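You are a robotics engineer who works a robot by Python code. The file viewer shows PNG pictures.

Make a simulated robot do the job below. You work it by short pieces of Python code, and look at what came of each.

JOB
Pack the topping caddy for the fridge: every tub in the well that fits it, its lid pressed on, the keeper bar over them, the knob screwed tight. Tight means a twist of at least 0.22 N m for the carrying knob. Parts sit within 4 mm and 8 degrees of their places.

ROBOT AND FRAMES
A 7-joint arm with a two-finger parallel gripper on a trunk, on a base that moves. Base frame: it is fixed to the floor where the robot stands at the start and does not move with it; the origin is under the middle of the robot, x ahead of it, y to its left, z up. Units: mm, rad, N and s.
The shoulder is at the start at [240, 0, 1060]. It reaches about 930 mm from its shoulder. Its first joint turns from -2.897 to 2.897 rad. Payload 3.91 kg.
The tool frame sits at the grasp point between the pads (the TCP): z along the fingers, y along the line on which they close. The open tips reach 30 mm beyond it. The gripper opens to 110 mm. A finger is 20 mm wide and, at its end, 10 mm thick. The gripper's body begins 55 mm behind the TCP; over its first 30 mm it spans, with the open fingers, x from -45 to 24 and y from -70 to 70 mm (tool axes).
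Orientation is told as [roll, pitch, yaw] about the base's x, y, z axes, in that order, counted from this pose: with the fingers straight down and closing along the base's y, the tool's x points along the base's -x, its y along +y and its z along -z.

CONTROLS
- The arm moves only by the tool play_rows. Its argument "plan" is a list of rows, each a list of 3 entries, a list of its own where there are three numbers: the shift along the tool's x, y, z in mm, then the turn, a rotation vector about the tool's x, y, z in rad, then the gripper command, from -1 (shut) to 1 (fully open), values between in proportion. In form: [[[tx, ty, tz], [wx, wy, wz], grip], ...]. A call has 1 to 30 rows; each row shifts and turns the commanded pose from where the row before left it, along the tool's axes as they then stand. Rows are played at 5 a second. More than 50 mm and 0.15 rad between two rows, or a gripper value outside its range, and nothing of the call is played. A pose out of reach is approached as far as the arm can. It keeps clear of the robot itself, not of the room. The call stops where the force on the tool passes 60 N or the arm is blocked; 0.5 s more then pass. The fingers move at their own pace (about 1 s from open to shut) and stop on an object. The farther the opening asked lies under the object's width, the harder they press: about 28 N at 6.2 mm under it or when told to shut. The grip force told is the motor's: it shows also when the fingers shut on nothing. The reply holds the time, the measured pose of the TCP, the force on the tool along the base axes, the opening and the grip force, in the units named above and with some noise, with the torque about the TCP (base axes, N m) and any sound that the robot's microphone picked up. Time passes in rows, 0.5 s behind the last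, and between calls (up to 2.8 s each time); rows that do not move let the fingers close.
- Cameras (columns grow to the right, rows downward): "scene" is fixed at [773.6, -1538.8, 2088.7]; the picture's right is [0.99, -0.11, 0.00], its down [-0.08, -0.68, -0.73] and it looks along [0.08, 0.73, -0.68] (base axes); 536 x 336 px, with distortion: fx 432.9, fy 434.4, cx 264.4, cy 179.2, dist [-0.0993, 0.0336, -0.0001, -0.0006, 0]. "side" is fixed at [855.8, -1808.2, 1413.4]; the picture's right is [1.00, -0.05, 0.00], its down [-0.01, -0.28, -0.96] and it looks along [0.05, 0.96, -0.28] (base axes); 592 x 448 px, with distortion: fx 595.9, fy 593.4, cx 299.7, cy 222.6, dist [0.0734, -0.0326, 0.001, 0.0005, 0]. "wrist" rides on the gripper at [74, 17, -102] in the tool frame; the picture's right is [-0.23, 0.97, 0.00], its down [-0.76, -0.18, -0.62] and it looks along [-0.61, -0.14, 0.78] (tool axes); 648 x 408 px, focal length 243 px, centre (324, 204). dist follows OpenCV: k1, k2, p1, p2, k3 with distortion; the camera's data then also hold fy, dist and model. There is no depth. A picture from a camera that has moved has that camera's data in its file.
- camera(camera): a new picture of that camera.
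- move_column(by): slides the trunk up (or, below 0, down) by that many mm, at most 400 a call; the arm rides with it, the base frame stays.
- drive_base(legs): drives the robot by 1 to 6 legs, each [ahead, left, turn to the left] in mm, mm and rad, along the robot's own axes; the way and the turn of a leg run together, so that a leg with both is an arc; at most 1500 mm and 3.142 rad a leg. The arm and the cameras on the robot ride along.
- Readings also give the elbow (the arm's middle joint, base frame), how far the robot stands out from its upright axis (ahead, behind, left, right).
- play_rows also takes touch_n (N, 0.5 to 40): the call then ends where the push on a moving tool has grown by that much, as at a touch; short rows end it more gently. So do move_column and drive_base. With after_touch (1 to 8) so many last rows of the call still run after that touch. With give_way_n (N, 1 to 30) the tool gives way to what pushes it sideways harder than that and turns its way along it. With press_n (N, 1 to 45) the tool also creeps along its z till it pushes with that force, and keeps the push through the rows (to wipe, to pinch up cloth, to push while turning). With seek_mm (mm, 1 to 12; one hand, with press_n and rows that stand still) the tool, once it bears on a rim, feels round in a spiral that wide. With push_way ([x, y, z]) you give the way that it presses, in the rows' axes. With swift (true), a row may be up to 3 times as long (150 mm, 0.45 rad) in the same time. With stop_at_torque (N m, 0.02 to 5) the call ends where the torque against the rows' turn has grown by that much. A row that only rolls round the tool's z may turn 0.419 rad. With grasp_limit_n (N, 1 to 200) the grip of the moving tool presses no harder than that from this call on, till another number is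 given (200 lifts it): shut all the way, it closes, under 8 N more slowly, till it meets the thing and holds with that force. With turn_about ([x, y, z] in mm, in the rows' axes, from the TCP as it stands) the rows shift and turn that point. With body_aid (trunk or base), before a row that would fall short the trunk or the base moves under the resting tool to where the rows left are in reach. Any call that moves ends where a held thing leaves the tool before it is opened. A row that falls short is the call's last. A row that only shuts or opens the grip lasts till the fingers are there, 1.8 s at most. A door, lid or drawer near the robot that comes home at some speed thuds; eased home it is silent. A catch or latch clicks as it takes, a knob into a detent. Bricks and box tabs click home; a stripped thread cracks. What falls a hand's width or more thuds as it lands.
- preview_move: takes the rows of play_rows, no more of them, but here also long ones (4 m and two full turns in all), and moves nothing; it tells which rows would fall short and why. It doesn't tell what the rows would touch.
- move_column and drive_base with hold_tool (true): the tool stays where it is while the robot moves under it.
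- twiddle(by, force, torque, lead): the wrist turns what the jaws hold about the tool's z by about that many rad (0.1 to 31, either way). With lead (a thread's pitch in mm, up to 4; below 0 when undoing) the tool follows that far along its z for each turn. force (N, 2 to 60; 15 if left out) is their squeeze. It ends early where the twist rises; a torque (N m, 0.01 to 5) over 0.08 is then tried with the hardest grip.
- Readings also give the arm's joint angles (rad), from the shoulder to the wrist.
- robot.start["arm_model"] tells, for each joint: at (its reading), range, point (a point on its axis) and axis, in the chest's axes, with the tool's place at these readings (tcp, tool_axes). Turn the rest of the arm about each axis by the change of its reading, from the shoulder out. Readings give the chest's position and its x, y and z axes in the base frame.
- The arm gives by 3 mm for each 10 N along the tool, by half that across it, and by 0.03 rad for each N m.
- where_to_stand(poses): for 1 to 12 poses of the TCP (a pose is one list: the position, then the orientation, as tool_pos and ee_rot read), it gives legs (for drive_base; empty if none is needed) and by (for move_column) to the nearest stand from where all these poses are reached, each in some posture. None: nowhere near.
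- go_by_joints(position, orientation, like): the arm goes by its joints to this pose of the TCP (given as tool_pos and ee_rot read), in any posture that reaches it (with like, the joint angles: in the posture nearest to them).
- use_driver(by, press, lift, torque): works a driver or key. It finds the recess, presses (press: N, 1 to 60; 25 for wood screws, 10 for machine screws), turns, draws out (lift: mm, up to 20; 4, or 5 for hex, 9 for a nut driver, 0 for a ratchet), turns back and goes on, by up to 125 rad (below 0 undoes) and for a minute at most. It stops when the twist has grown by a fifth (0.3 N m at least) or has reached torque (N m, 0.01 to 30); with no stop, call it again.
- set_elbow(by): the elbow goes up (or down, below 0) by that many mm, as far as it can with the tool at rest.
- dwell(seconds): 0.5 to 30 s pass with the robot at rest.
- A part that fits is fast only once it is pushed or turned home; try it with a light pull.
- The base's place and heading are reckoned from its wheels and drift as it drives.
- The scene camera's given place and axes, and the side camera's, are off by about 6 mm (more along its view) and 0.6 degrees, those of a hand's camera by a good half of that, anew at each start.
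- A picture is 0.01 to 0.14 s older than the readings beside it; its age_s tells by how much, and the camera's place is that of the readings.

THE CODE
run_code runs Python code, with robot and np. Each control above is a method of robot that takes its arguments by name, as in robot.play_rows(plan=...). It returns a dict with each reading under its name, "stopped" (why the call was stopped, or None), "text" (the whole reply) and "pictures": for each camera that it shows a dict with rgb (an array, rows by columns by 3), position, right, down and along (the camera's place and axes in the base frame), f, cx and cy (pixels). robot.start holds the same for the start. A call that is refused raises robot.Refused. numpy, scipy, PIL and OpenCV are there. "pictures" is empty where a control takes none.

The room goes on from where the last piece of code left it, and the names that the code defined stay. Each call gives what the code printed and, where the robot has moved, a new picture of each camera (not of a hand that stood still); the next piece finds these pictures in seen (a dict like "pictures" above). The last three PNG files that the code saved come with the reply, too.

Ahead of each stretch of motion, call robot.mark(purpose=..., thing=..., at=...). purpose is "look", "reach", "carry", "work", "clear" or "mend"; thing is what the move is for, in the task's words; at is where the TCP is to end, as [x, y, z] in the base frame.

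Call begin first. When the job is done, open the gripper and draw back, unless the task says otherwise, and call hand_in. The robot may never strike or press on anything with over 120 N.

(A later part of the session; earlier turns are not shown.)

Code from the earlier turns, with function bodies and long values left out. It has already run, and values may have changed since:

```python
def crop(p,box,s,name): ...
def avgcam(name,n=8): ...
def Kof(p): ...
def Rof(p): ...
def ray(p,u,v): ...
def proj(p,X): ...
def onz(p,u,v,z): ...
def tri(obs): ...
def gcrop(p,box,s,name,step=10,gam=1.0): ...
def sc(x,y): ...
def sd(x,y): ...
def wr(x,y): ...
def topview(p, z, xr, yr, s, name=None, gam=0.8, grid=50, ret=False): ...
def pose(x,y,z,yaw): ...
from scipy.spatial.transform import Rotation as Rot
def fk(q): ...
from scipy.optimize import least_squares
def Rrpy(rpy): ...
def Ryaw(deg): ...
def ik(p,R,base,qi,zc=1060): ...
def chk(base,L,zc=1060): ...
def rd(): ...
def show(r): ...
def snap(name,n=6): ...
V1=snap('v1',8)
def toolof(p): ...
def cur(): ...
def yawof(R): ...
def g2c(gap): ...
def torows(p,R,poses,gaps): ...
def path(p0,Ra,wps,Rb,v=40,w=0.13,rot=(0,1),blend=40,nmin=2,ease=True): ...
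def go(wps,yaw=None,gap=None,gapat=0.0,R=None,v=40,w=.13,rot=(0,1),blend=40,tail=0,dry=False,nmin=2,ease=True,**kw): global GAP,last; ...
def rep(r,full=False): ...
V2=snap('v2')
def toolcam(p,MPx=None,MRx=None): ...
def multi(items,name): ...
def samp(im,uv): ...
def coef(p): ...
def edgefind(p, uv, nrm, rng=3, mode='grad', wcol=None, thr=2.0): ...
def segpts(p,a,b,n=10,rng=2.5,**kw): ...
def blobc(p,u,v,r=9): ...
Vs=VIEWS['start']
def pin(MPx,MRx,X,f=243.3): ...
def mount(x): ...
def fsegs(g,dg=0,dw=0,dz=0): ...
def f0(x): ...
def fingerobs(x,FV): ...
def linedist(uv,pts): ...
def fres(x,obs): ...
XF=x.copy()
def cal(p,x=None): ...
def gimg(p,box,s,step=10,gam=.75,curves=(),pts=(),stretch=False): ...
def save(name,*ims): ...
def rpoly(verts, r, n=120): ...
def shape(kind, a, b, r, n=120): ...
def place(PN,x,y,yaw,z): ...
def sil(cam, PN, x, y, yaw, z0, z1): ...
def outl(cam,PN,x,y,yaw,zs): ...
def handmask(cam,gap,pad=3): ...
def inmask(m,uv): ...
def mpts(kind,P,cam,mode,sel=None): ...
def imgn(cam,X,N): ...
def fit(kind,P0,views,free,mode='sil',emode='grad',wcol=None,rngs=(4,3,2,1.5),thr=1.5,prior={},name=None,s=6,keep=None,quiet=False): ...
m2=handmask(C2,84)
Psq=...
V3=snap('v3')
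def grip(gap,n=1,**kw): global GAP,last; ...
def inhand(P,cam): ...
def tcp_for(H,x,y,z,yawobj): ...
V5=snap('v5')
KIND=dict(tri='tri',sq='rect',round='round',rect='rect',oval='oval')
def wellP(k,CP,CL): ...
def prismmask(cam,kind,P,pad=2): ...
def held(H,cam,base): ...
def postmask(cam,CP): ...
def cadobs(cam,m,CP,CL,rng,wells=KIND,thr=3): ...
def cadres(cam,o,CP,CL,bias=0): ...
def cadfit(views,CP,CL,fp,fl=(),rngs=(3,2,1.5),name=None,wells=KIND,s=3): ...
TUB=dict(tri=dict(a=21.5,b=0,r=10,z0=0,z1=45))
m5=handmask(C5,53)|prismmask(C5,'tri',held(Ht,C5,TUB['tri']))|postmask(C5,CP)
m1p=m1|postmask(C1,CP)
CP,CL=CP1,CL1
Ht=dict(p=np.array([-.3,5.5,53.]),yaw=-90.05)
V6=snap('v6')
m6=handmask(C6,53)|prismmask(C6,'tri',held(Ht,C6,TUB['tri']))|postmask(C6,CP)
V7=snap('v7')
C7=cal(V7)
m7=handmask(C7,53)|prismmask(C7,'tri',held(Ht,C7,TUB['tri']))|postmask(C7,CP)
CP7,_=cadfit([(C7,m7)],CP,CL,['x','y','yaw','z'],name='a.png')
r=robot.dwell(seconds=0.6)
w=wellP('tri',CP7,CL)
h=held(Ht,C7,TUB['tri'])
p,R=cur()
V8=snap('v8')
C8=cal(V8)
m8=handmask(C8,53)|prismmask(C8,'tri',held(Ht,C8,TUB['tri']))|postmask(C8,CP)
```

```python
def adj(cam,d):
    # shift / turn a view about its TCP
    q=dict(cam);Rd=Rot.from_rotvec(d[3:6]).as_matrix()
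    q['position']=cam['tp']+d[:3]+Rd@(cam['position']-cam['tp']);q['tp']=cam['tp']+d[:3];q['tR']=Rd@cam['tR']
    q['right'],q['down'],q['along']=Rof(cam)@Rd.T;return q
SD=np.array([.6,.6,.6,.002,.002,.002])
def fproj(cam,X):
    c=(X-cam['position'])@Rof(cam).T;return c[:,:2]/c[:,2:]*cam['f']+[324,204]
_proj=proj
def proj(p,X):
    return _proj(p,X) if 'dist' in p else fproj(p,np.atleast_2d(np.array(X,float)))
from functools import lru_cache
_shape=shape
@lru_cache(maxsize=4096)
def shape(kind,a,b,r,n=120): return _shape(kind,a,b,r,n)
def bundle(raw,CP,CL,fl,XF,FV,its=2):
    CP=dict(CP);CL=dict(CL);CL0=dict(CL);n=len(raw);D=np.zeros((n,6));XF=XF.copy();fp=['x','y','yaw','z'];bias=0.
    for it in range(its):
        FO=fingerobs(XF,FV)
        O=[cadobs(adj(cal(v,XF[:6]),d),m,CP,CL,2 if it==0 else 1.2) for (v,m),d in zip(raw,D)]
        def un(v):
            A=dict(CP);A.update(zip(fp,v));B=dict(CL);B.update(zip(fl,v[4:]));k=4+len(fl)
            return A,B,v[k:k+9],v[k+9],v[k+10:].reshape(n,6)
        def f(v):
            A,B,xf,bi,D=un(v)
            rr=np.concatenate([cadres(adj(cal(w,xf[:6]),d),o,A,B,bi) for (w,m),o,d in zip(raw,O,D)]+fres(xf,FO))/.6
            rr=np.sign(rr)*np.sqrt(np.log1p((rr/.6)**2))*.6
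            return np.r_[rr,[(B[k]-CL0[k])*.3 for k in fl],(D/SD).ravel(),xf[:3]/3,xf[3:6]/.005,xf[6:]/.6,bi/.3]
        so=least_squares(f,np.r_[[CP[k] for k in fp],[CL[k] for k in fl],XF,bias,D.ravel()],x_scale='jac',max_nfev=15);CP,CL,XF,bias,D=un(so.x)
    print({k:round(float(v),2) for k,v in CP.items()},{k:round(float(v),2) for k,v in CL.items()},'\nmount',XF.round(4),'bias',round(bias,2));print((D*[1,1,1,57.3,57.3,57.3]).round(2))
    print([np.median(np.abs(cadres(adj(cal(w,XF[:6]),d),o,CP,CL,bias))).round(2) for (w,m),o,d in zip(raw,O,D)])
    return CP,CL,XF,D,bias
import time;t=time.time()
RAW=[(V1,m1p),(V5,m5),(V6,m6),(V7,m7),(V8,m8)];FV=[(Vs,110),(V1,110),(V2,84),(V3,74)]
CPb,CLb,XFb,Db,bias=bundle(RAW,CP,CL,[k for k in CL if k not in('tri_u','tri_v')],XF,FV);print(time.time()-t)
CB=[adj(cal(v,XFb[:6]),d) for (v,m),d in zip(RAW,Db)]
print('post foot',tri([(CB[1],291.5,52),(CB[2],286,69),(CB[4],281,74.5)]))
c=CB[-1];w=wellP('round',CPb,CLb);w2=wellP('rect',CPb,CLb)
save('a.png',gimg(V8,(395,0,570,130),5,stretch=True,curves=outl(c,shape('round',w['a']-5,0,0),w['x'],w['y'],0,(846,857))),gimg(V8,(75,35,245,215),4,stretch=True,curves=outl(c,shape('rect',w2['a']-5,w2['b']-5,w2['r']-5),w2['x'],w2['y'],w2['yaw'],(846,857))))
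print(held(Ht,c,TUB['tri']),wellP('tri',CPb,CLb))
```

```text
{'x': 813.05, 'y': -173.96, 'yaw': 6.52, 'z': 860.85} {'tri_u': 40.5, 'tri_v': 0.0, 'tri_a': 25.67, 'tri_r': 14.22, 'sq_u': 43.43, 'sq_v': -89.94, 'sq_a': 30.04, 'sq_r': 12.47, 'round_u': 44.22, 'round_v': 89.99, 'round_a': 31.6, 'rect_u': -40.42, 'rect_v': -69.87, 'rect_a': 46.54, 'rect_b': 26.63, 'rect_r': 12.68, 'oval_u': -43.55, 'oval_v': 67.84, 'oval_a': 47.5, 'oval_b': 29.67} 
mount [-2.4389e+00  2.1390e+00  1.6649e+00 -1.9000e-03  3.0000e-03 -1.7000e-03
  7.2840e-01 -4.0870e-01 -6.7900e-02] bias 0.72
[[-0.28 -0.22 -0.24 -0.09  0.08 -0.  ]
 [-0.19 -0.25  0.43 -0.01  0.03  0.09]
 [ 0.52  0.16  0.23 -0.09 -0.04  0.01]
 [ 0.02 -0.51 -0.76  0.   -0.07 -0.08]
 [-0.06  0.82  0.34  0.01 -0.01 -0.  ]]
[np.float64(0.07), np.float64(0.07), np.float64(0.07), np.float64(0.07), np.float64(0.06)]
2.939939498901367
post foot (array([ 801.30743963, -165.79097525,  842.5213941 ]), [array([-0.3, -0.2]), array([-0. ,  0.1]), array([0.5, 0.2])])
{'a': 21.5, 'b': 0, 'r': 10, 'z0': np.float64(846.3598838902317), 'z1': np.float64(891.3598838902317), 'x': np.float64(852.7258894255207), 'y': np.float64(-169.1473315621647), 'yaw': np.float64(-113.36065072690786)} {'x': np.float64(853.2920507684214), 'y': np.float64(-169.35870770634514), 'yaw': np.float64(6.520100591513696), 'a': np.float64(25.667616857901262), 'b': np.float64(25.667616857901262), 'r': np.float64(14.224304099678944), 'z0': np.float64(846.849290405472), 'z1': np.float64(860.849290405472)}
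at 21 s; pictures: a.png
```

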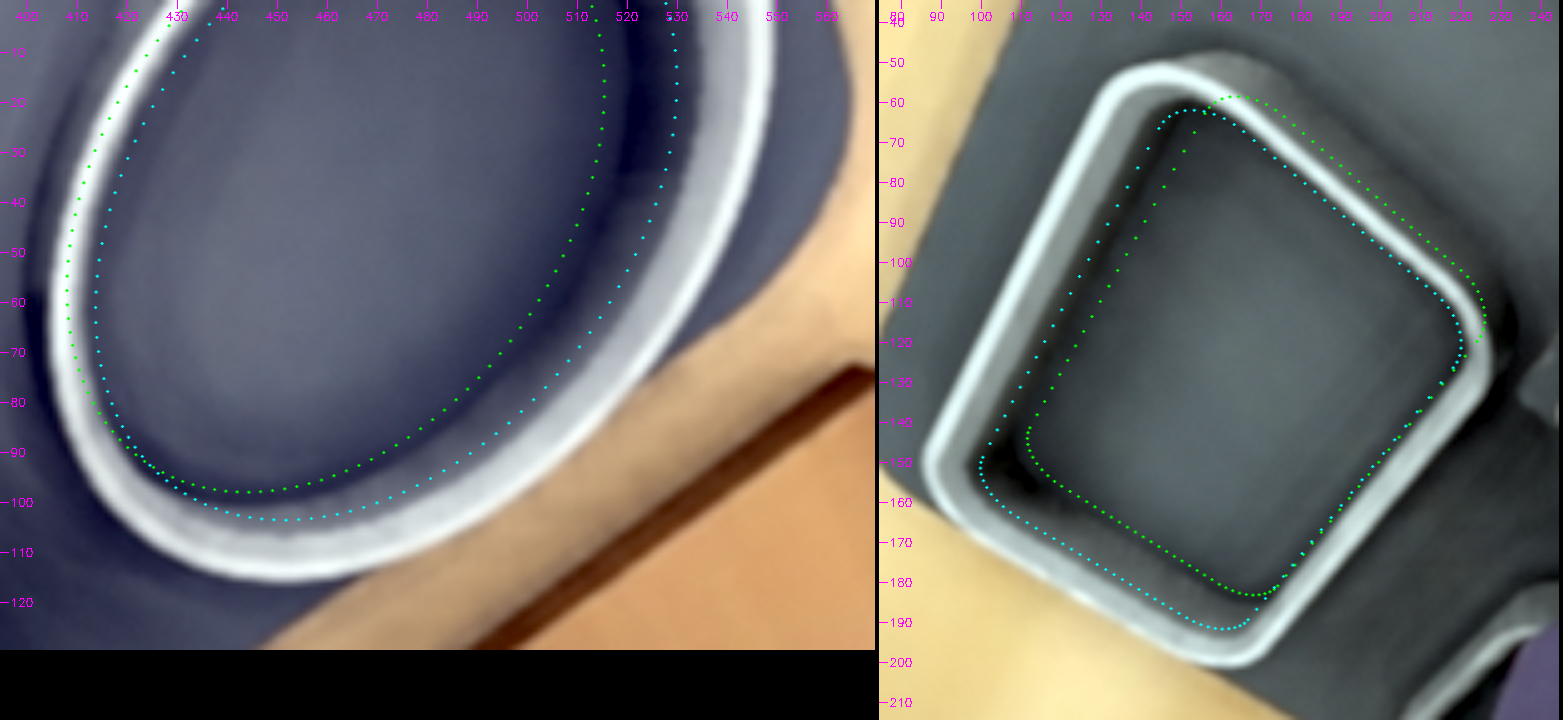

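```python
CP,CL,XF=CPb,CLb,XFb;XM=XF[:6].copy();BIAS=bias
_cadres=cadres
def cadres(cam,o,CP,CL,bias=None): return _cadres(cam,o,CP,CL,BIAS if bias is None else bias)
C2=cal(V2)
Psq=fit('rect',Psq,[(C2,m2)],['x','y','yaw','a','b'],wcol=(0,0,-1),rngs=(2,1.5))
p,R=cur()
robot.mark(purpose='clear',thing='triangular tub',at=(p+[0,0,75]).round().tolist())
grip(64)
go(p+[0,0,75],R=R,v=30)
V9=snap('v9');coef(V9)
save('a.png',gimg(V9,(230,40,400,190),7,stretch=True))
```

```text
rect {'x': 1063.52, 'y': -640.63, 'yaw': 3.82, 'a': 25.46, 'b': 25.46, 'r': 8.54, 'z0': 838.0, 'z1': 883.02} n 120 med 0.06
TCP [ 850.4 -174.8  899. ] rpy [-1.600e-01  2.000e-02 -2.331e+01] | read [849.9, -173.2, 900.5] F [-0.7, -0.5, 1.1] T [0.02, 0.03, 0.0] gap 63.6 gf 0.0 stopped None
    mean force: [0.29, 0.04, 0.12] ; joint angles: [0.326, 1.831, -1.574, 2.189, -1.356, 1.419, -0.874] ; elbow: [921.3, -524.7, 1148.6] ; joints allow a turn about the tool's z of: [3.84, -2.094] | chest z 1060.0
TCP [ 850.5 -173.5  975.8] rpy [ -0.03   0.07 -23.32] | read [849.4, -174.2, 976.0] F [0.1, -0.6, 0.5] T [0.02, -0.02, 0.01] gap 63.6 gf 0.0 stopped None
    joint angles: [0.353, 1.911, -1.405, 2.138, -1.196, 1.522, -0.915] ; elbow: [906.6, -532.9, 1184.5] ; joints allow a turn about the tool's z of: [4.014, -2.094] | chest z 1060.0
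at 23 s; pictures: scene, wrist, side, a.png
```

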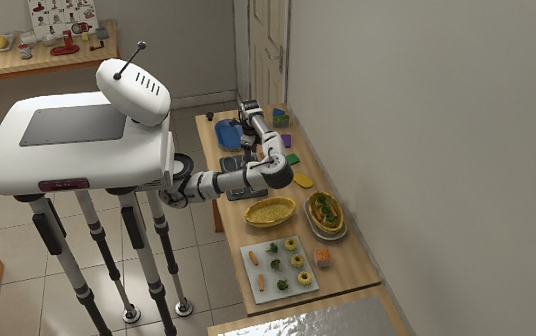

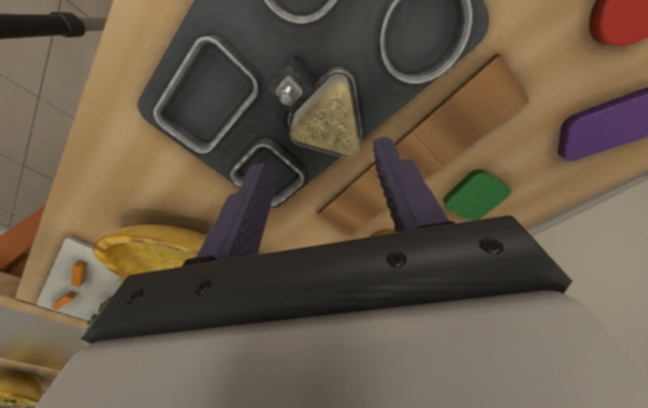

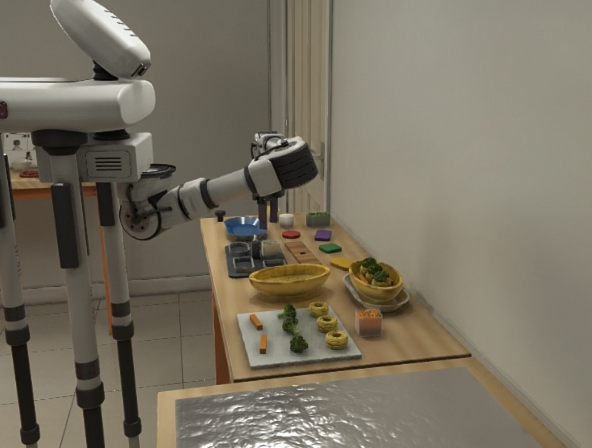

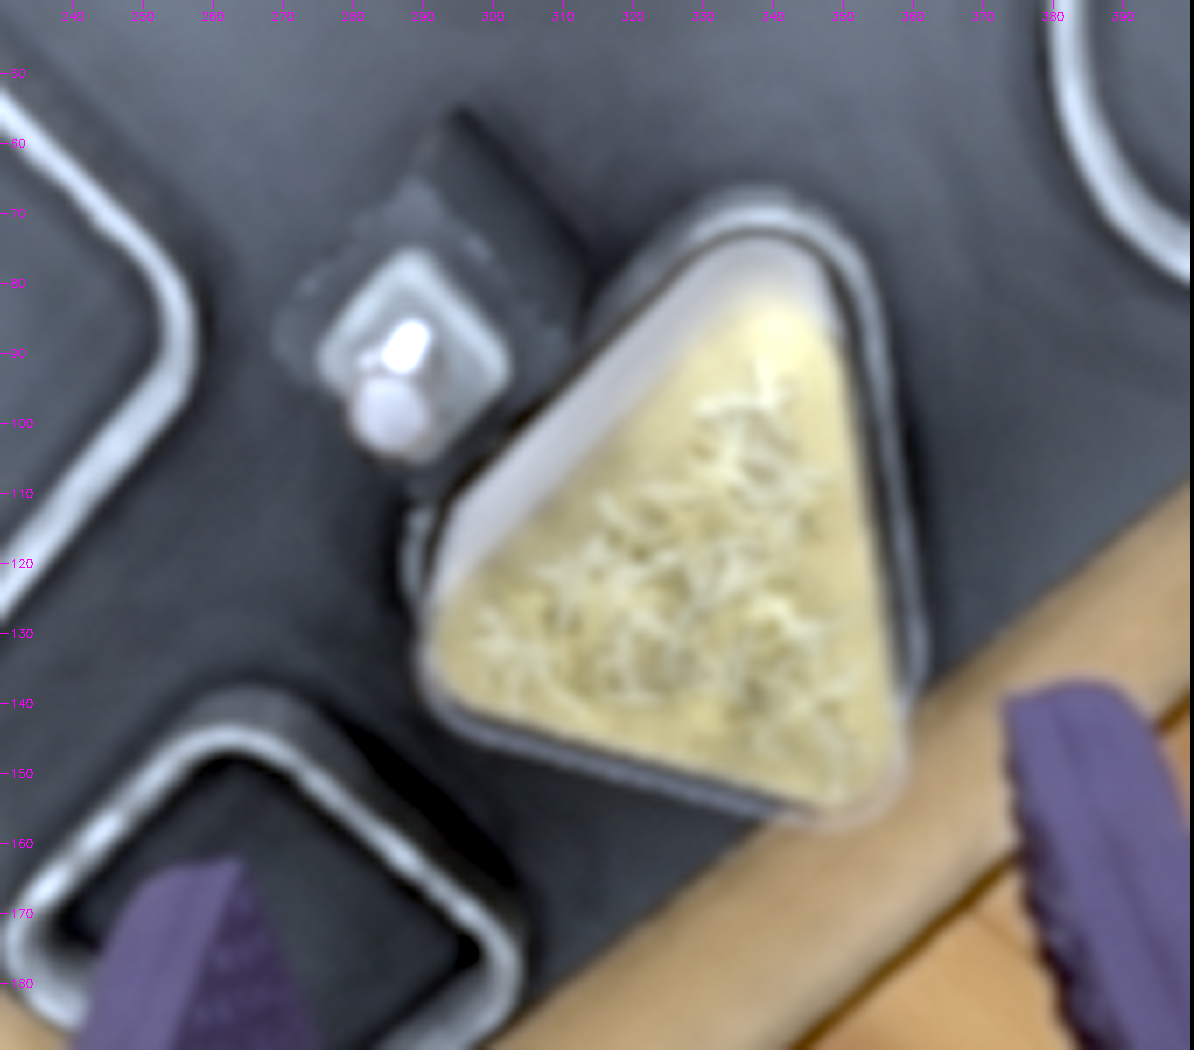

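```python
robot.mark(purpose='reach',thing='square tub',at=[1063.5,-640.6,892])
p,R=cur()
go([[900,-290,1000],[1060,-635,1000],[1063.5,-640.6,935]],yaw=3.8,gap=72,v=45,rot=(0,.85),blend=60)
V10=snap('v10');coef(V10);C10=cal(V10);m10=handmask(C10,72)
Psq=fit('rect',dict(Psq,z1=877,a=25.8,b=25.8),[(C10,m10)],['x','y','yaw','a','b','z1'],wcol=(-.3,0,-1),rngs=(3,2,1.5),name='a.png',s=9)
```

```text
TCP [1064.1 -639.9  931.5] rpy [-0.01  0.1   3.51] | read [1063.6, -639.6, 931.1] F [-0.1, 0.9, 0.4] T [-0.01, 0.0, 0.01] gap 71.5 gf 0.0 stopped None
    joint angles: [1.237, 1.655, -1.447, 1.703, -1.47, 1.684, -2.71] ; elbow: [734.9, -777.0, 1092.3] ; joints allow a turn about the tool's z of: [5.76, -0.175] | chest z 1060.0
rect {'x': 1065.66, 'y': -641.27, 'yaw': 3.69, 'a': 26.16, 'b': 25.75, 'r': 8.54, 'z0': 838.0, 'z1': 880.56} n 91 med 0.12
at 26 s; pictures: scene, wrist, side, a.png
```

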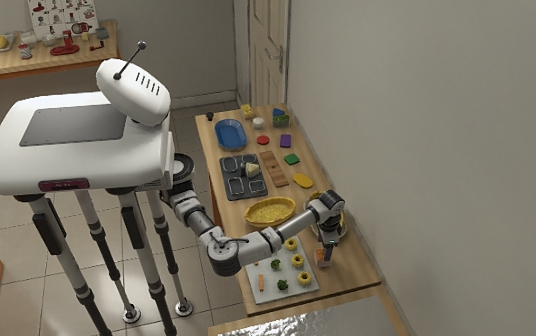

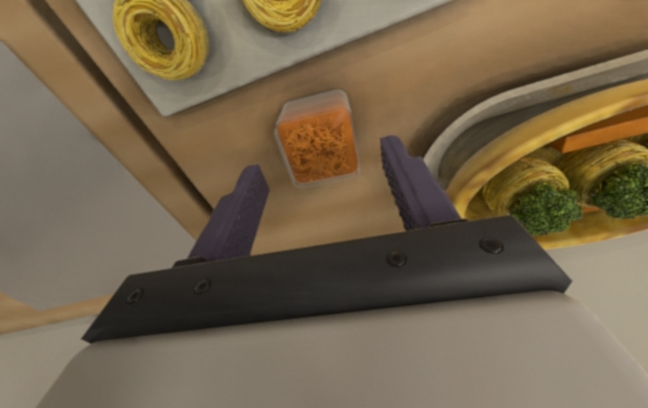

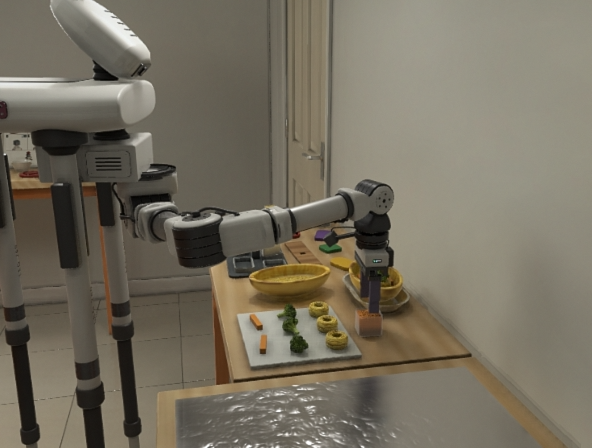

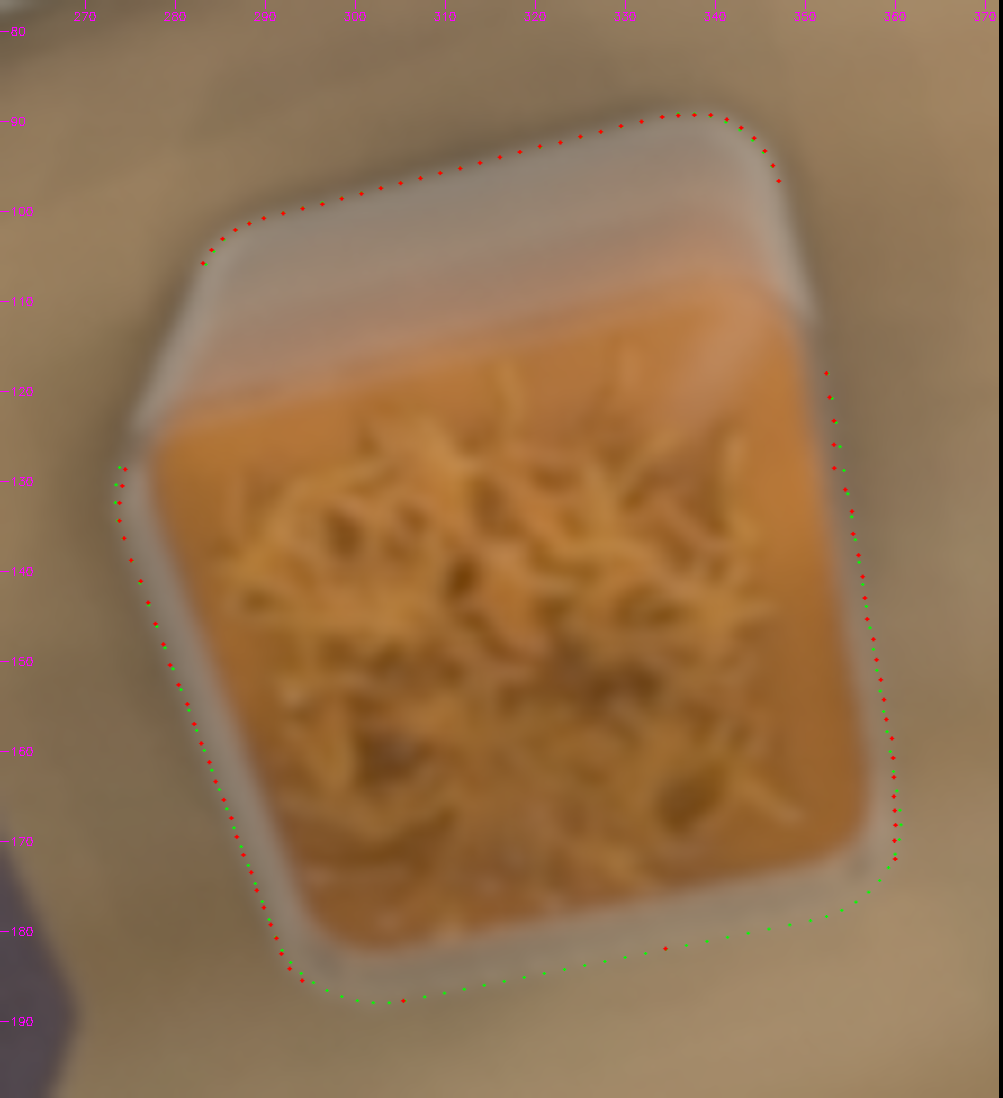

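```python
go([1065.0,-641.0,892.5],yaw=3.7,v=18);
grip(0);
V11=snap('v11');coef(V11);C11=cal(V11);m11=handmask(C11,50,1)
P=fit('rect',dict(Psq,a=25.8,b=25.8,z0=838.5,z1=882),[(C11,m11)],['x','y','yaw'],wcol=(-.3,0,-1),rngs=(3,2,1.5),name='a.png',s=8,keep=lambda X,N,sel,cam:sel)
Hs=inhand(P,C11);print(Hs)
```

```text
TCP [1062.8 -641.6  892.8] rpy [-0.02  0.2   3.89] | read [1062.7, -641.5, 893.0] F [0.0, 0.0, -0.5] T [0.0, 0.01, -0.03] gap 71.5 gf 0.0 stopped None
    joint angles: [1.246, 1.607, -1.503, 1.719, -1.522, 1.635, -2.719] ; elbow: [731.5, -775.9, 1076.3] ; joints allow a turn about the tool's z of: [5.76, -0.175] | chest z 1059.9
TCP [1062.7 -641.6  893.1] rpy [-0.04  0.15  3.88] | read [1062.7, -641.5, 893.3] F [0.3, -0.5, -0.8] T [0.03, 0.04, -0.03] gap 50.1 gf 27.4 stopped None
    mean force: [-0.2, 0.11, 0.19] ; joint angles: [1.248, 1.607, -1.503, 1.721, -1.524, 1.635, -2.719] ; elbow: [731.5, -775.9, 1076.3] ; joints allow a turn about the tool's z of: [5.76, -0.175] | chest z 1059.9
rect {'x': 1064.31, 'y': -641.79, 'yaw': 3.84, 'a': 25.8, 'b': 25.8, 'r': 8.54, 'z0': 838.5, 'z1': 882.0} n 35 med 0.07
{'p': array([-1.71248152, -0.21724813, 54.61308466]), 'yaw': np.float64(-0.04077407519397047)}
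at 28 s; pictures: scene, wrist, side, a.png
```

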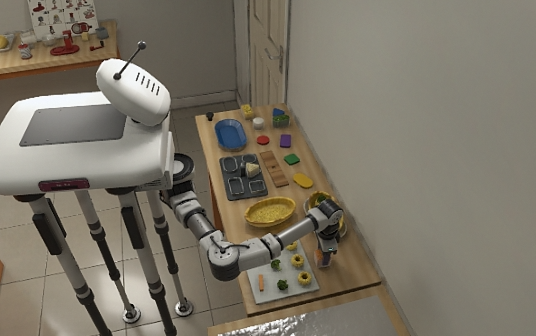

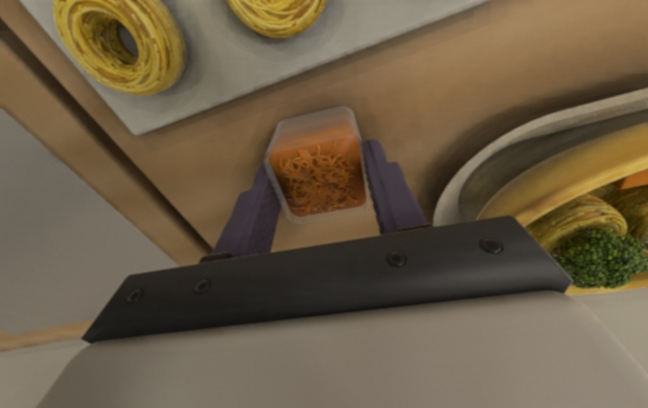

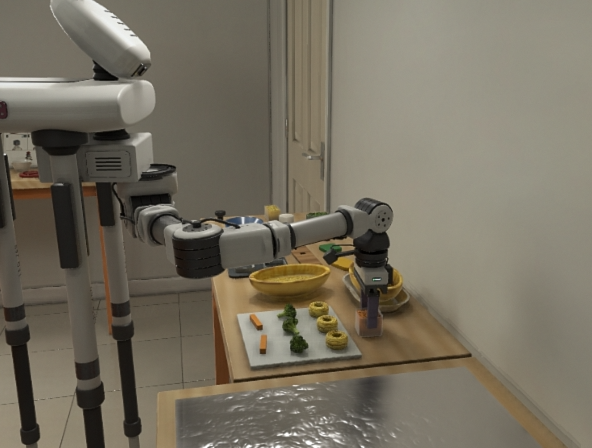

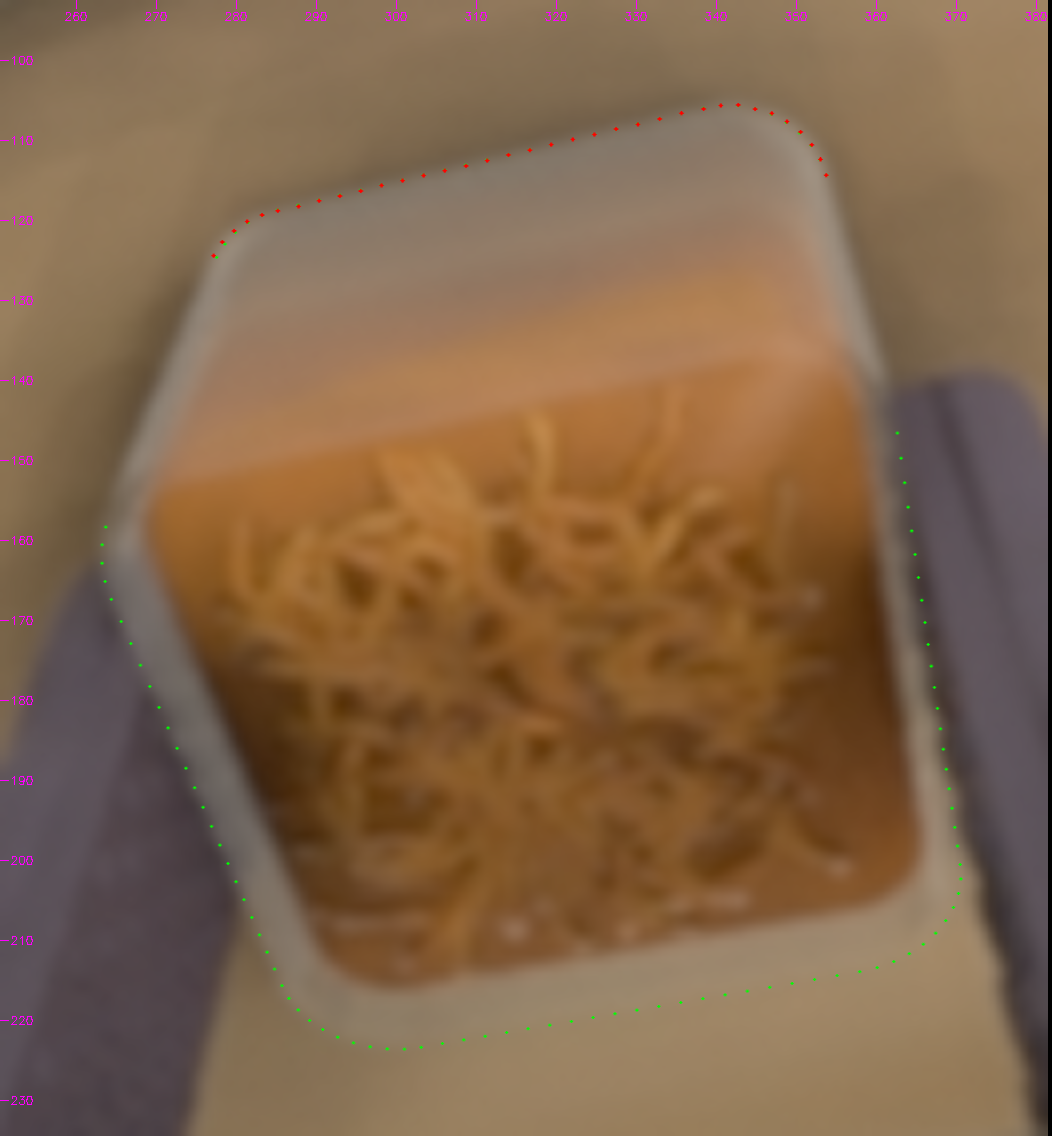

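```python
def cur():
    p,R=toolof(robot.camera(camera='wrist')['pictures']['wrist'])
    q=np.array(last['tool_pos']);Rq=Rrpy(last['ee_rot'])
    if np.linalg.norm(p-q)<4: return (p+q)/2,Rot.from_matrix([R,Rq]).mean().as_matrix()
    return p,R
TUB['sq']=dict(a=25.8,b=25.8,r=8.5,z0=0,z1=44)
PLACED=['tri'];ZF=845.
def seated(k,CPx=None,lid=False):
    w=wellP(k,CPx or CP,CL);t=TUB[k];e=2.5 if lid else 0
    return dict(w,a=t['a']+e,b=t['b']+e,r=t['r']+e,z0=w['z1']-16,z1=w['z1']-16+t['z1']+(3 if lid else 0))
LIDDED=[]
def fullmask(C,gap,heldk=None,CPx=None):
    CPx=CPx or CP
    m=handmask(C,gap)|postmask(C,CPx)
    for k in PLACED:
        P=seated(k,CPx,k in LIDDED);P['z0']=CPx['z']
        if ((np.array([P['x'],P['y'],P['z1']])-C['position'])@C['along'])>45: m|=prismmask(C,KIND[k],P,1)
    if heldk: m|=prismmask(C,heldk[0],held(heldk[1],C,heldk[2]))
    return m
def register(V,gap,heldk=None,name=None,rngs=(4,2.5,1.5),sd=SD,quiet=False):
    # corrects the view's pose so that it agrees with the caddy model
    coef(V);C=cal(V);d=np.zeros(6)
    for rng in rngs:
        Cd=adj(C,d);m=fullmask(Cd,gap,heldk);o=cadobs(Cd,m,CP,CL,rng)
        def f(d):
            rr=cadres(adj(C,d),o,CP,CL)/.6
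            return np.r_[np.sign(rr)*np.sqrt(np.log1p((rr/.6)**2))*.6,d/sd*.7]
        d=least_squares(f,d,x_scale=SD).x
    Cd=adj(C,d);rr=cadres(Cd,o,CP,CL)
    if not quiet: print('register',(d*[1,1,1,57.3,57.3,57.3]).round(2),{k:int(v[2].sum()) for k,v in o.items()},'med',np.median(np.abs(rr)).round(2) if len(rr) else None)
    if name and len(o): save(name,gimg(Cd,(60,0,600,260),2.8,curves=[proj(Cd,mpts(KIND[k],wellP(k,CP,CL),Cd,'top')[0]) for k in o],pts=np.vstack([e[ok] for e,n,ok in o.values()])))
    Cd['mask']=m;return Cd
Hs['p'][2]=54.3;Hs['p'][0]=-1.6
w=wellP('sq',CP,CL);T,yt=tcp_for(Hs,w['x'],w['y'],870,w['yaw']);print(T,yt)
robot.mark(purpose='carry',thing='square tub',at=(T-[0,0,25]).round().tolist())
go([[1060,-638,1010],[T[0],T[1],1010],T],yaw=yt,v=42,rot=(.15,.8),blend=60,tail=1);
V12=snap('v12');C12=register(V12,50,('rect',Hs,TUB['sq']),'a.png')
def offs(C,H,k,rot=0):
    h=held(H,C,TUB[k]);w=wellP(k,CP,CL);d=np.array([w['x']-h['x'],w['y']-h['y']]);dy=w['yaw']+rot-h['yaw']
    print('to go',d.round(2),'yaw',round(dy,2),'bottom z',round(h['z0'],1),'rpy',yawof(C['tR']).round(2));return d,dy,h['z0']
d,dy,zb=offs(C12,Hs,'sq')
```

```text
[ 864.80065686 -258.35358192  924.3       ] 6.560874666707667
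TCP [ 866.  -259.9  924.5] rpy [ 0.21 -0.31  6.63] | read [866.2, -259.0, 925.7] F [0.1, -0.1, -0.7] T [-0.01, -0.02, -0.02] gap 50.1 gf 28.0 stopped None
    joint angles: [0.623, 1.843, -1.464, 2.32, -1.304, 1.459, -1.546] ; elbow: [880.8, -618.9, 1159.8] ; joints allow a turn about the tool's z of: [4.538, -1.396] | chest z 1059.9
register [-0.51 -1.24 -0.03  0.01 -0.06  0.02] {'tri': 50, 'sq': 47, 'round': 81, 'rect': 49} med 0.1
to go [-1.    2.56] yaw -0.08 bottom z 870.2 rpy [ 0.21 -0.37  6.64]
at 32 s; pictures: scene, wrist, side, a.png
```

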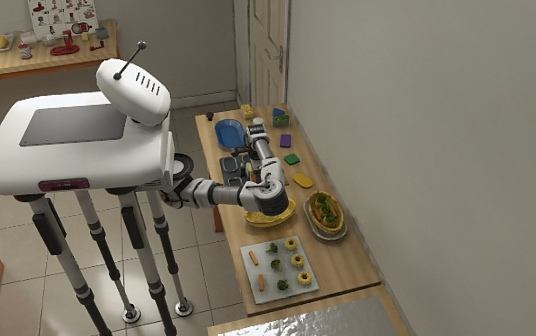

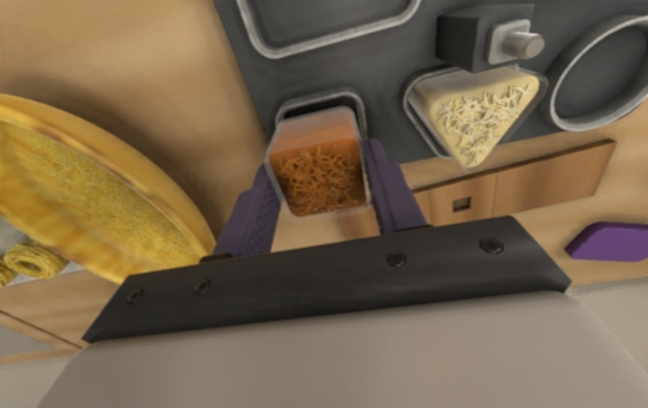

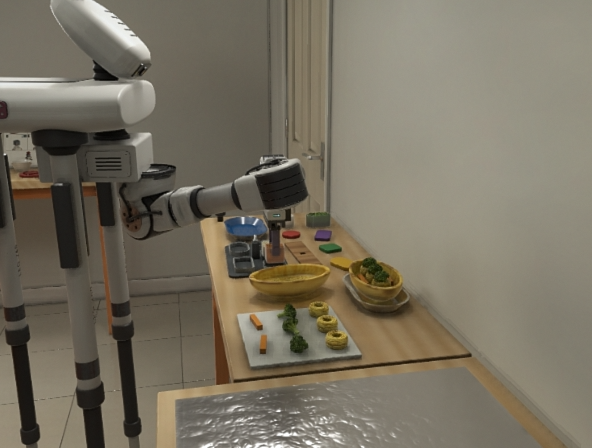

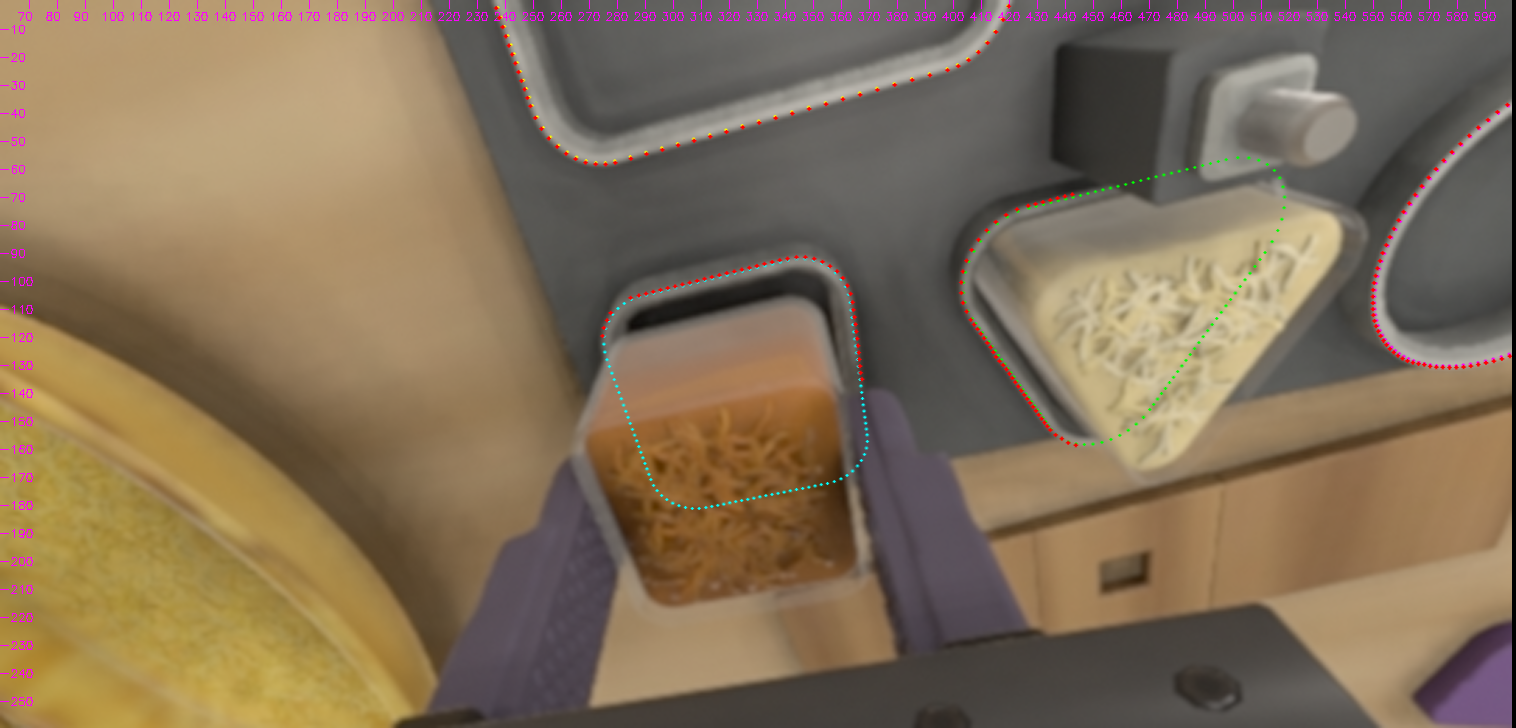

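```python
def nudge(d,dz1,dz2=None,dyaw=0,v=5,level=None,**kw):
    p,R=cur();wp=[p+[d[0],d[1],dz1]]+([p+[d[0],d[1],dz2]] if dz2 is not None else [])
    Rn=Rot.from_euler('z',dyaw,degrees=True).as_matrix()@R
    if level is not None: Rn=Rot.from_euler('xy',-np.array(level[:2]),degrees=True).as_matrix()@Rn
    fr=1 if dz2 is None else min(1,max(.15,abs(dz1/dz2)))
    return go(wp,R=Rn,v=v,blend=1.5,ease=False,rot=(0,fr),**kw)
nudge(d,-5,861-zb,dy,touch_n=5)
V13=snap('v13');C13=register(V13,50,('rect',Hs,TUB['sq']));d,dy,zb=offs(C13,Hs,'sq')
if not last['stopped'] and np.linalg.norm(d)<2:
    nudge(d,-2,841-zb,dy,v=4,touch_n=7)
    V14=snap('v14');C14=register(V14,50,('rect',Hs,TUB['sq']));d,dy,zb=offs(C14,Hs,'sq')
```

```text
TCP [ 864.5 -258.   915.1] rpy [ 0.23 -0.18  6.65] | read [865.8, -256.3, 914.9] F [0.0, 0.0, -0.5] T [-0.05, 0.01, 0.01] gap 50.1 gf 27.6 stopped None
    joint angles: [0.609, 1.834, -1.492, 2.321, -1.328, 1.445, -1.534] ; elbow: [885.7, -615.7, 1154.8] ; joints allow a turn about the tool's z of: [4.538, -1.396] | chest z 1059.9
register [ 0.33 -0.06 -0.42  0.05 -0.15 -0.04] {'tri': 50, 'sq': 43, 'round': 75, 'rect': 50} med 0.13
to go [-0.27 -0.57] yaw -0.05 bottom z 860.4 rpy [ 0.26 -0.33  6.61]
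TCP [ 864.9 -258.8  900.9] rpy [ 0.13 -0.3   6.64] | read [865.6, -257.8, 901.5] F [0.2, -0.2, 0.2] T [-0.01, 0.01, 0.03] gap 50.1 gf 27.6 stopped stopped in row 5: the force on the tool changed by as much as was asked; the commanded pose now lies on the row's line, as far along as the tool got
    joint angles: [0.606, 1.82, -1.527, 2.328, -1.363, 1.429, -1.529] ; elbow: [883.3, -619.7, 1150.1] ; joints allow a turn about the tool's z of: [4.538, -1.396] ; stopped in row 5: the force on the tool changed by as much as was asked; the commanded pose now lies on the row's line, as far along as the tool got | chest z 1059.9
register [ 0.29 -0.03  0.51 -0.02 -0.03 -0.01] {'tri': 50, 'sq': 17, 'round': 60, 'rect': 49} med 0.1
to go [-0.65  0.39] yaw -0.07 bottom z 847.2 rpy [ 0.11 -0.32  6.63]
at 35 s; pictures: scene, wrist, side
```

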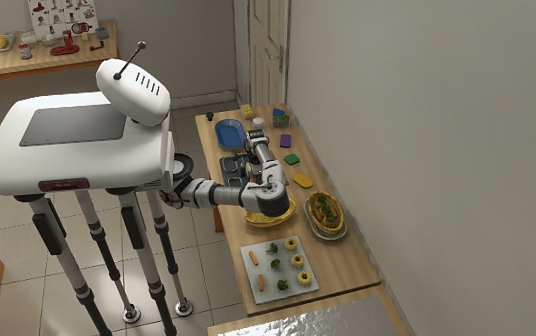

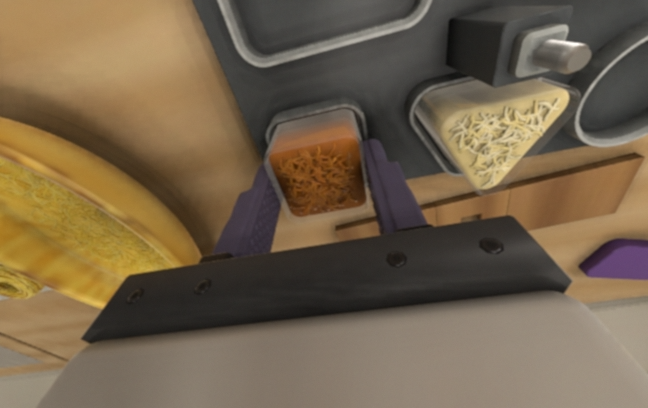

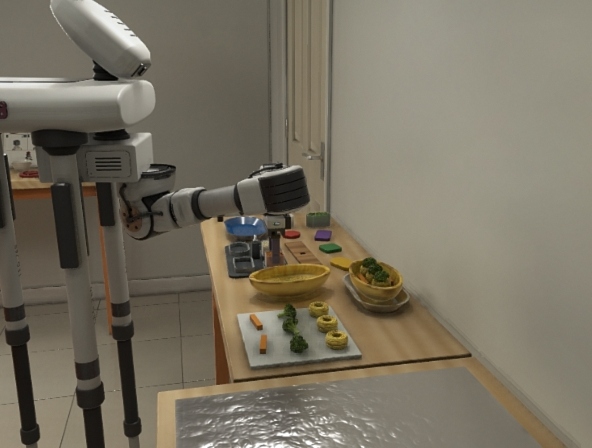

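```python
PLACED.append('sq')
p,R=cur()
robot.mark(purpose='clear',thing='square tub',at=(p+[0,0,120]).round().tolist())
grip(62)
go(p+[0,0,120],R=R,v=40,gap=76,gapat=.4)
V15=snap('v15');C15=register(V15,76,None,'a.png')
print(last['robot x, y, heading'])
chk((225,-30,0),[('white',(910,175,892),0),('w',(847,-80,900),6),('green',(1030,170,892),10),('g',(762,-111,900),-83.5),('g',(762,-111,980),-83.5),('corn',(870,275,892),-80),('c',(781,-248,900),-83.5),
 ('blue',(1030,285,870),0),('yel',(1068,-230,870),-60),('pur',(1030,50,870),-100),('sq',(866,-258,915),6.5),('tri',(851,-174,915),-23.5),('knob',(680,255,890),0),('post',(813,-174,960),0)])
```

```text
TCP [ 865.2 -257.8  901.2] rpy [ 0.04 -0.18  6.36] | read [865.7, -257.3, 901.5] F [-0.4, 0.1, 0.5] T [0.0, 0.02, -0.03] gap 62.6 gf 0.0 stopped None
    mean force: [-0.16, 0.05, 0.18] ; joint angles: [0.604, 1.822, -1.529, 2.327, -1.361, 1.429, -1.524] ; elbow: [886.9, -617.0, 1148.1] ; joints allow a turn about the tool's z of: [4.538, -1.396] | chest z 1059.9
TCP [ 865.9 -258.  1020.9] rpy [ 0.28 -0.37  6.88] | read [864.7, -257.8, 1020.8] F [0.6, 0.0, -0.2] T [0.01, -0.01, 0.0] gap 76.4 gf 0.0 stopped None
    joint angles: [0.639, 1.93, -1.234, 2.218, -1.089, 1.6, -1.597] ; elbow: [869.0, -621.4, 1194.9] ; joints allow a turn about the tool's z of: [4.712, -1.571] | chest z 1059.9
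register [-1.04 -0.93 -0.45 -0.01  0.07 -0.02] {'tri': 52, 'sq': 62, 'round': 120, 'rect': 52} med 0.11
[336.2, -458.2, 0.012]
white 0 [ 0.49  1.73 -1.6   1.84 -1.42  1.5  -1.8 ] 0.0 [ 795. -167. 1116.]
w 6 [ 1.24  1.73 -1.52  2.21 -1.41  1.52 -2.28] 0.0 [ 613. -355. 1117.]
green 10 [ 0.35  1.73 -1.67  1.38 -1.4   1.51 -2.3 ] 0.0 [ 812. -118. 1113.]
g -83.5 [ 1.51  1.72 -1.47  2.45 -1.4   1.52 -0.74] 0.0 [ 523. -382. 1119.]
g -83.5 [ 1.49  1.72 -1.22  2.38 -1.21  1.7  -0.74] 0.0 [ 527. -380. 1127.]
corn -80 [ 0.25  1.73 -1.61  1.78 -1.42  1.5  -0.22] 0.0 [ 818.  -83. 1116.]
c -83.5 [ 1.72  1.73 -1.52  2.21 -1.41  1.52 -1.19] 0.0 [ 447. -387. 1118.]
blue 0 [ 0.04  1.72 -1.77  1.12 -1.35  1.46 -2.09] 0.0 [ 823.  -10. 1107.]
yel -60 [ 0.9   1.73 -1.76  1.19 -1.36  1.46 -1.83] 0.0 [ 713. -289. 1109.]
pur -100 [ 0.61  1.73 -1.7   1.52 -1.4   1.45 -0.51] 0.0 [ 777. -206. 1113.]
sq 6.5 [ 1.5   1.72 -1.52  1.94 -1.41  1.56 -2.81] 0.0 [ 526. -382. 1117.]
tri -23.5 [ 1.43  1.73 -1.49  2.11 -1.4   1.56 -2.04] 0.0 [ 551. -376. 1119.]
knob 0 [ 0.23  1.73 -1.53  2.3  -1.43  1.49 -1.08] 0.0 [ 819.  -78. 1118.]
post 0 [ 1.51  1.72 -1.34  2.19 -1.31  1.66 -2.43] 0.0 [ 520. -382. 1122.]
at 37 s; pictures: scene, wrist, side, a.png
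```

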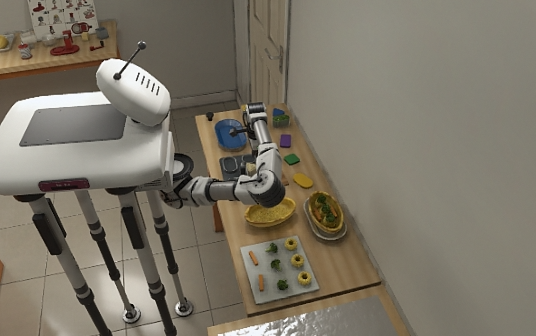

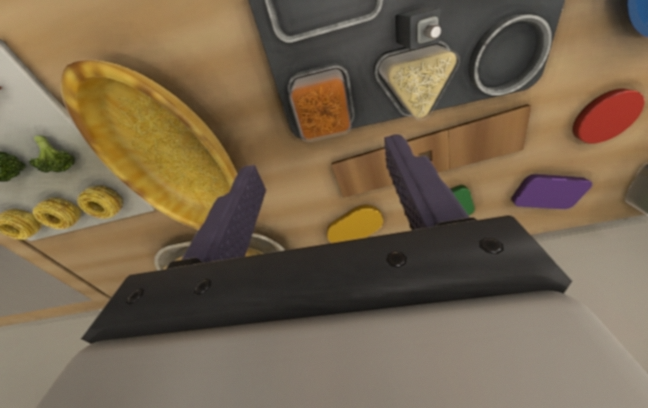

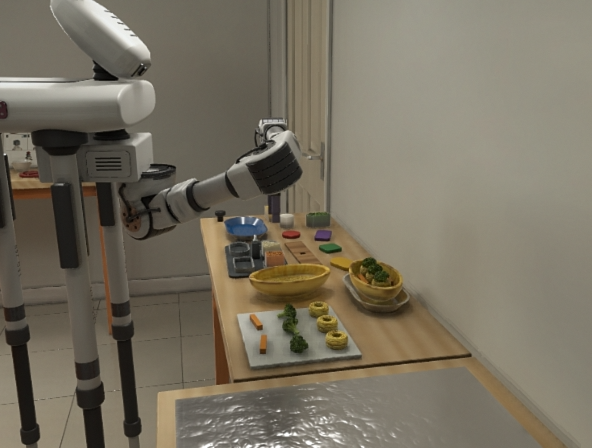

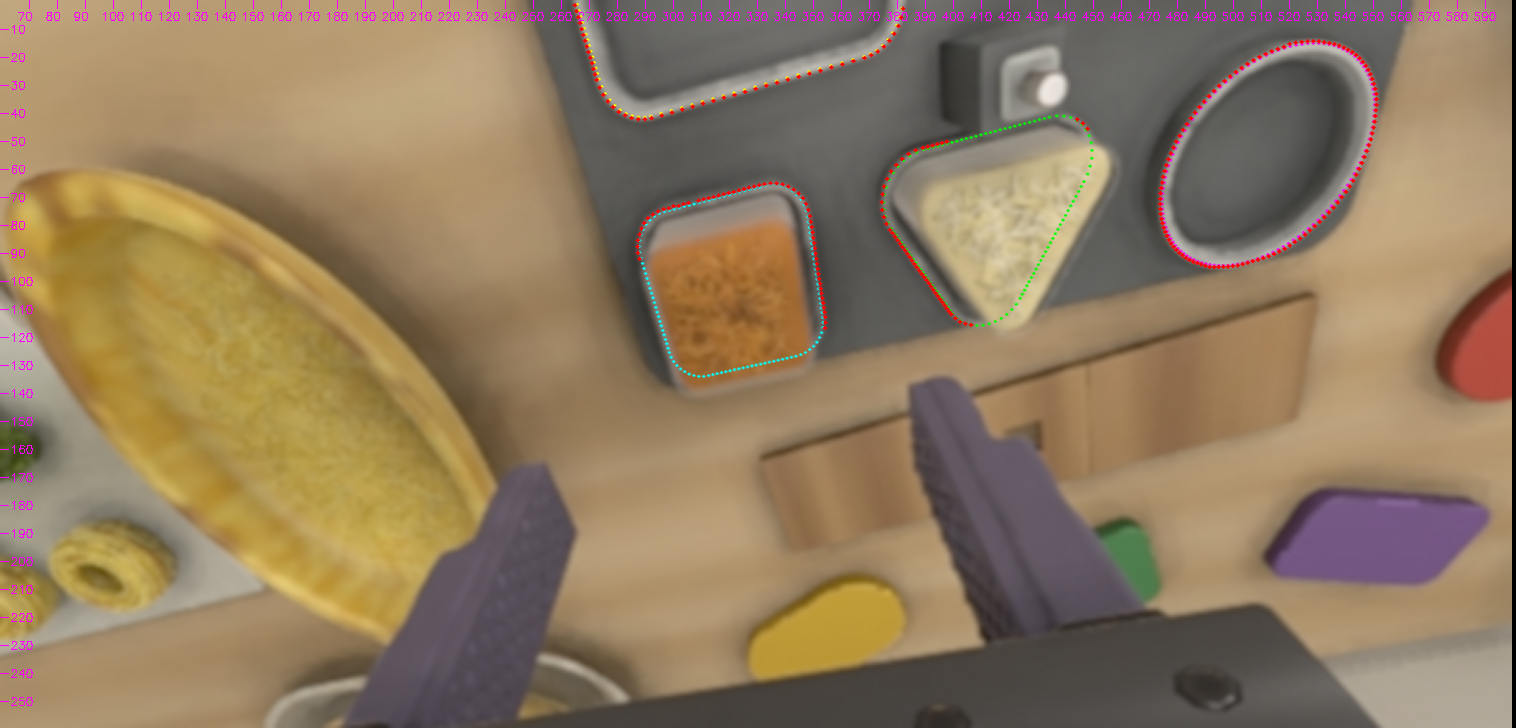

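```python
robot.mark(purpose='reach',thing='round tub',at=[910,172,892])
last=robot.drive_base(legs=[[-111,429,0]]);rep(last);print(last['robot x, y, heading'])
V16=snap('v16');coef(V16);C16=cal(V16)
topview(C16,846,(640,1150),(-330,380),2,'a.png');
```

```text
TCP [ 748.8  161.9 1020. ] rpy [ 0.22 -0.35  6.84] | read [748.1, 162.7, 1020.2] F [0.1, 0.2, -0.7] T [0.02, 0.01, 0.0] gap 76.4 gf 0.1 stopped None
    joint angles: [0.639, 1.93, -1.236, 2.218, -1.091, 1.6, -1.597] ; elbow: [752.1, -196.9, 1196.2] | chest z 1058.7
[221.5, -37.1, 0.012]
at 41 s; pictures: scene, wrist, side, a.png
```

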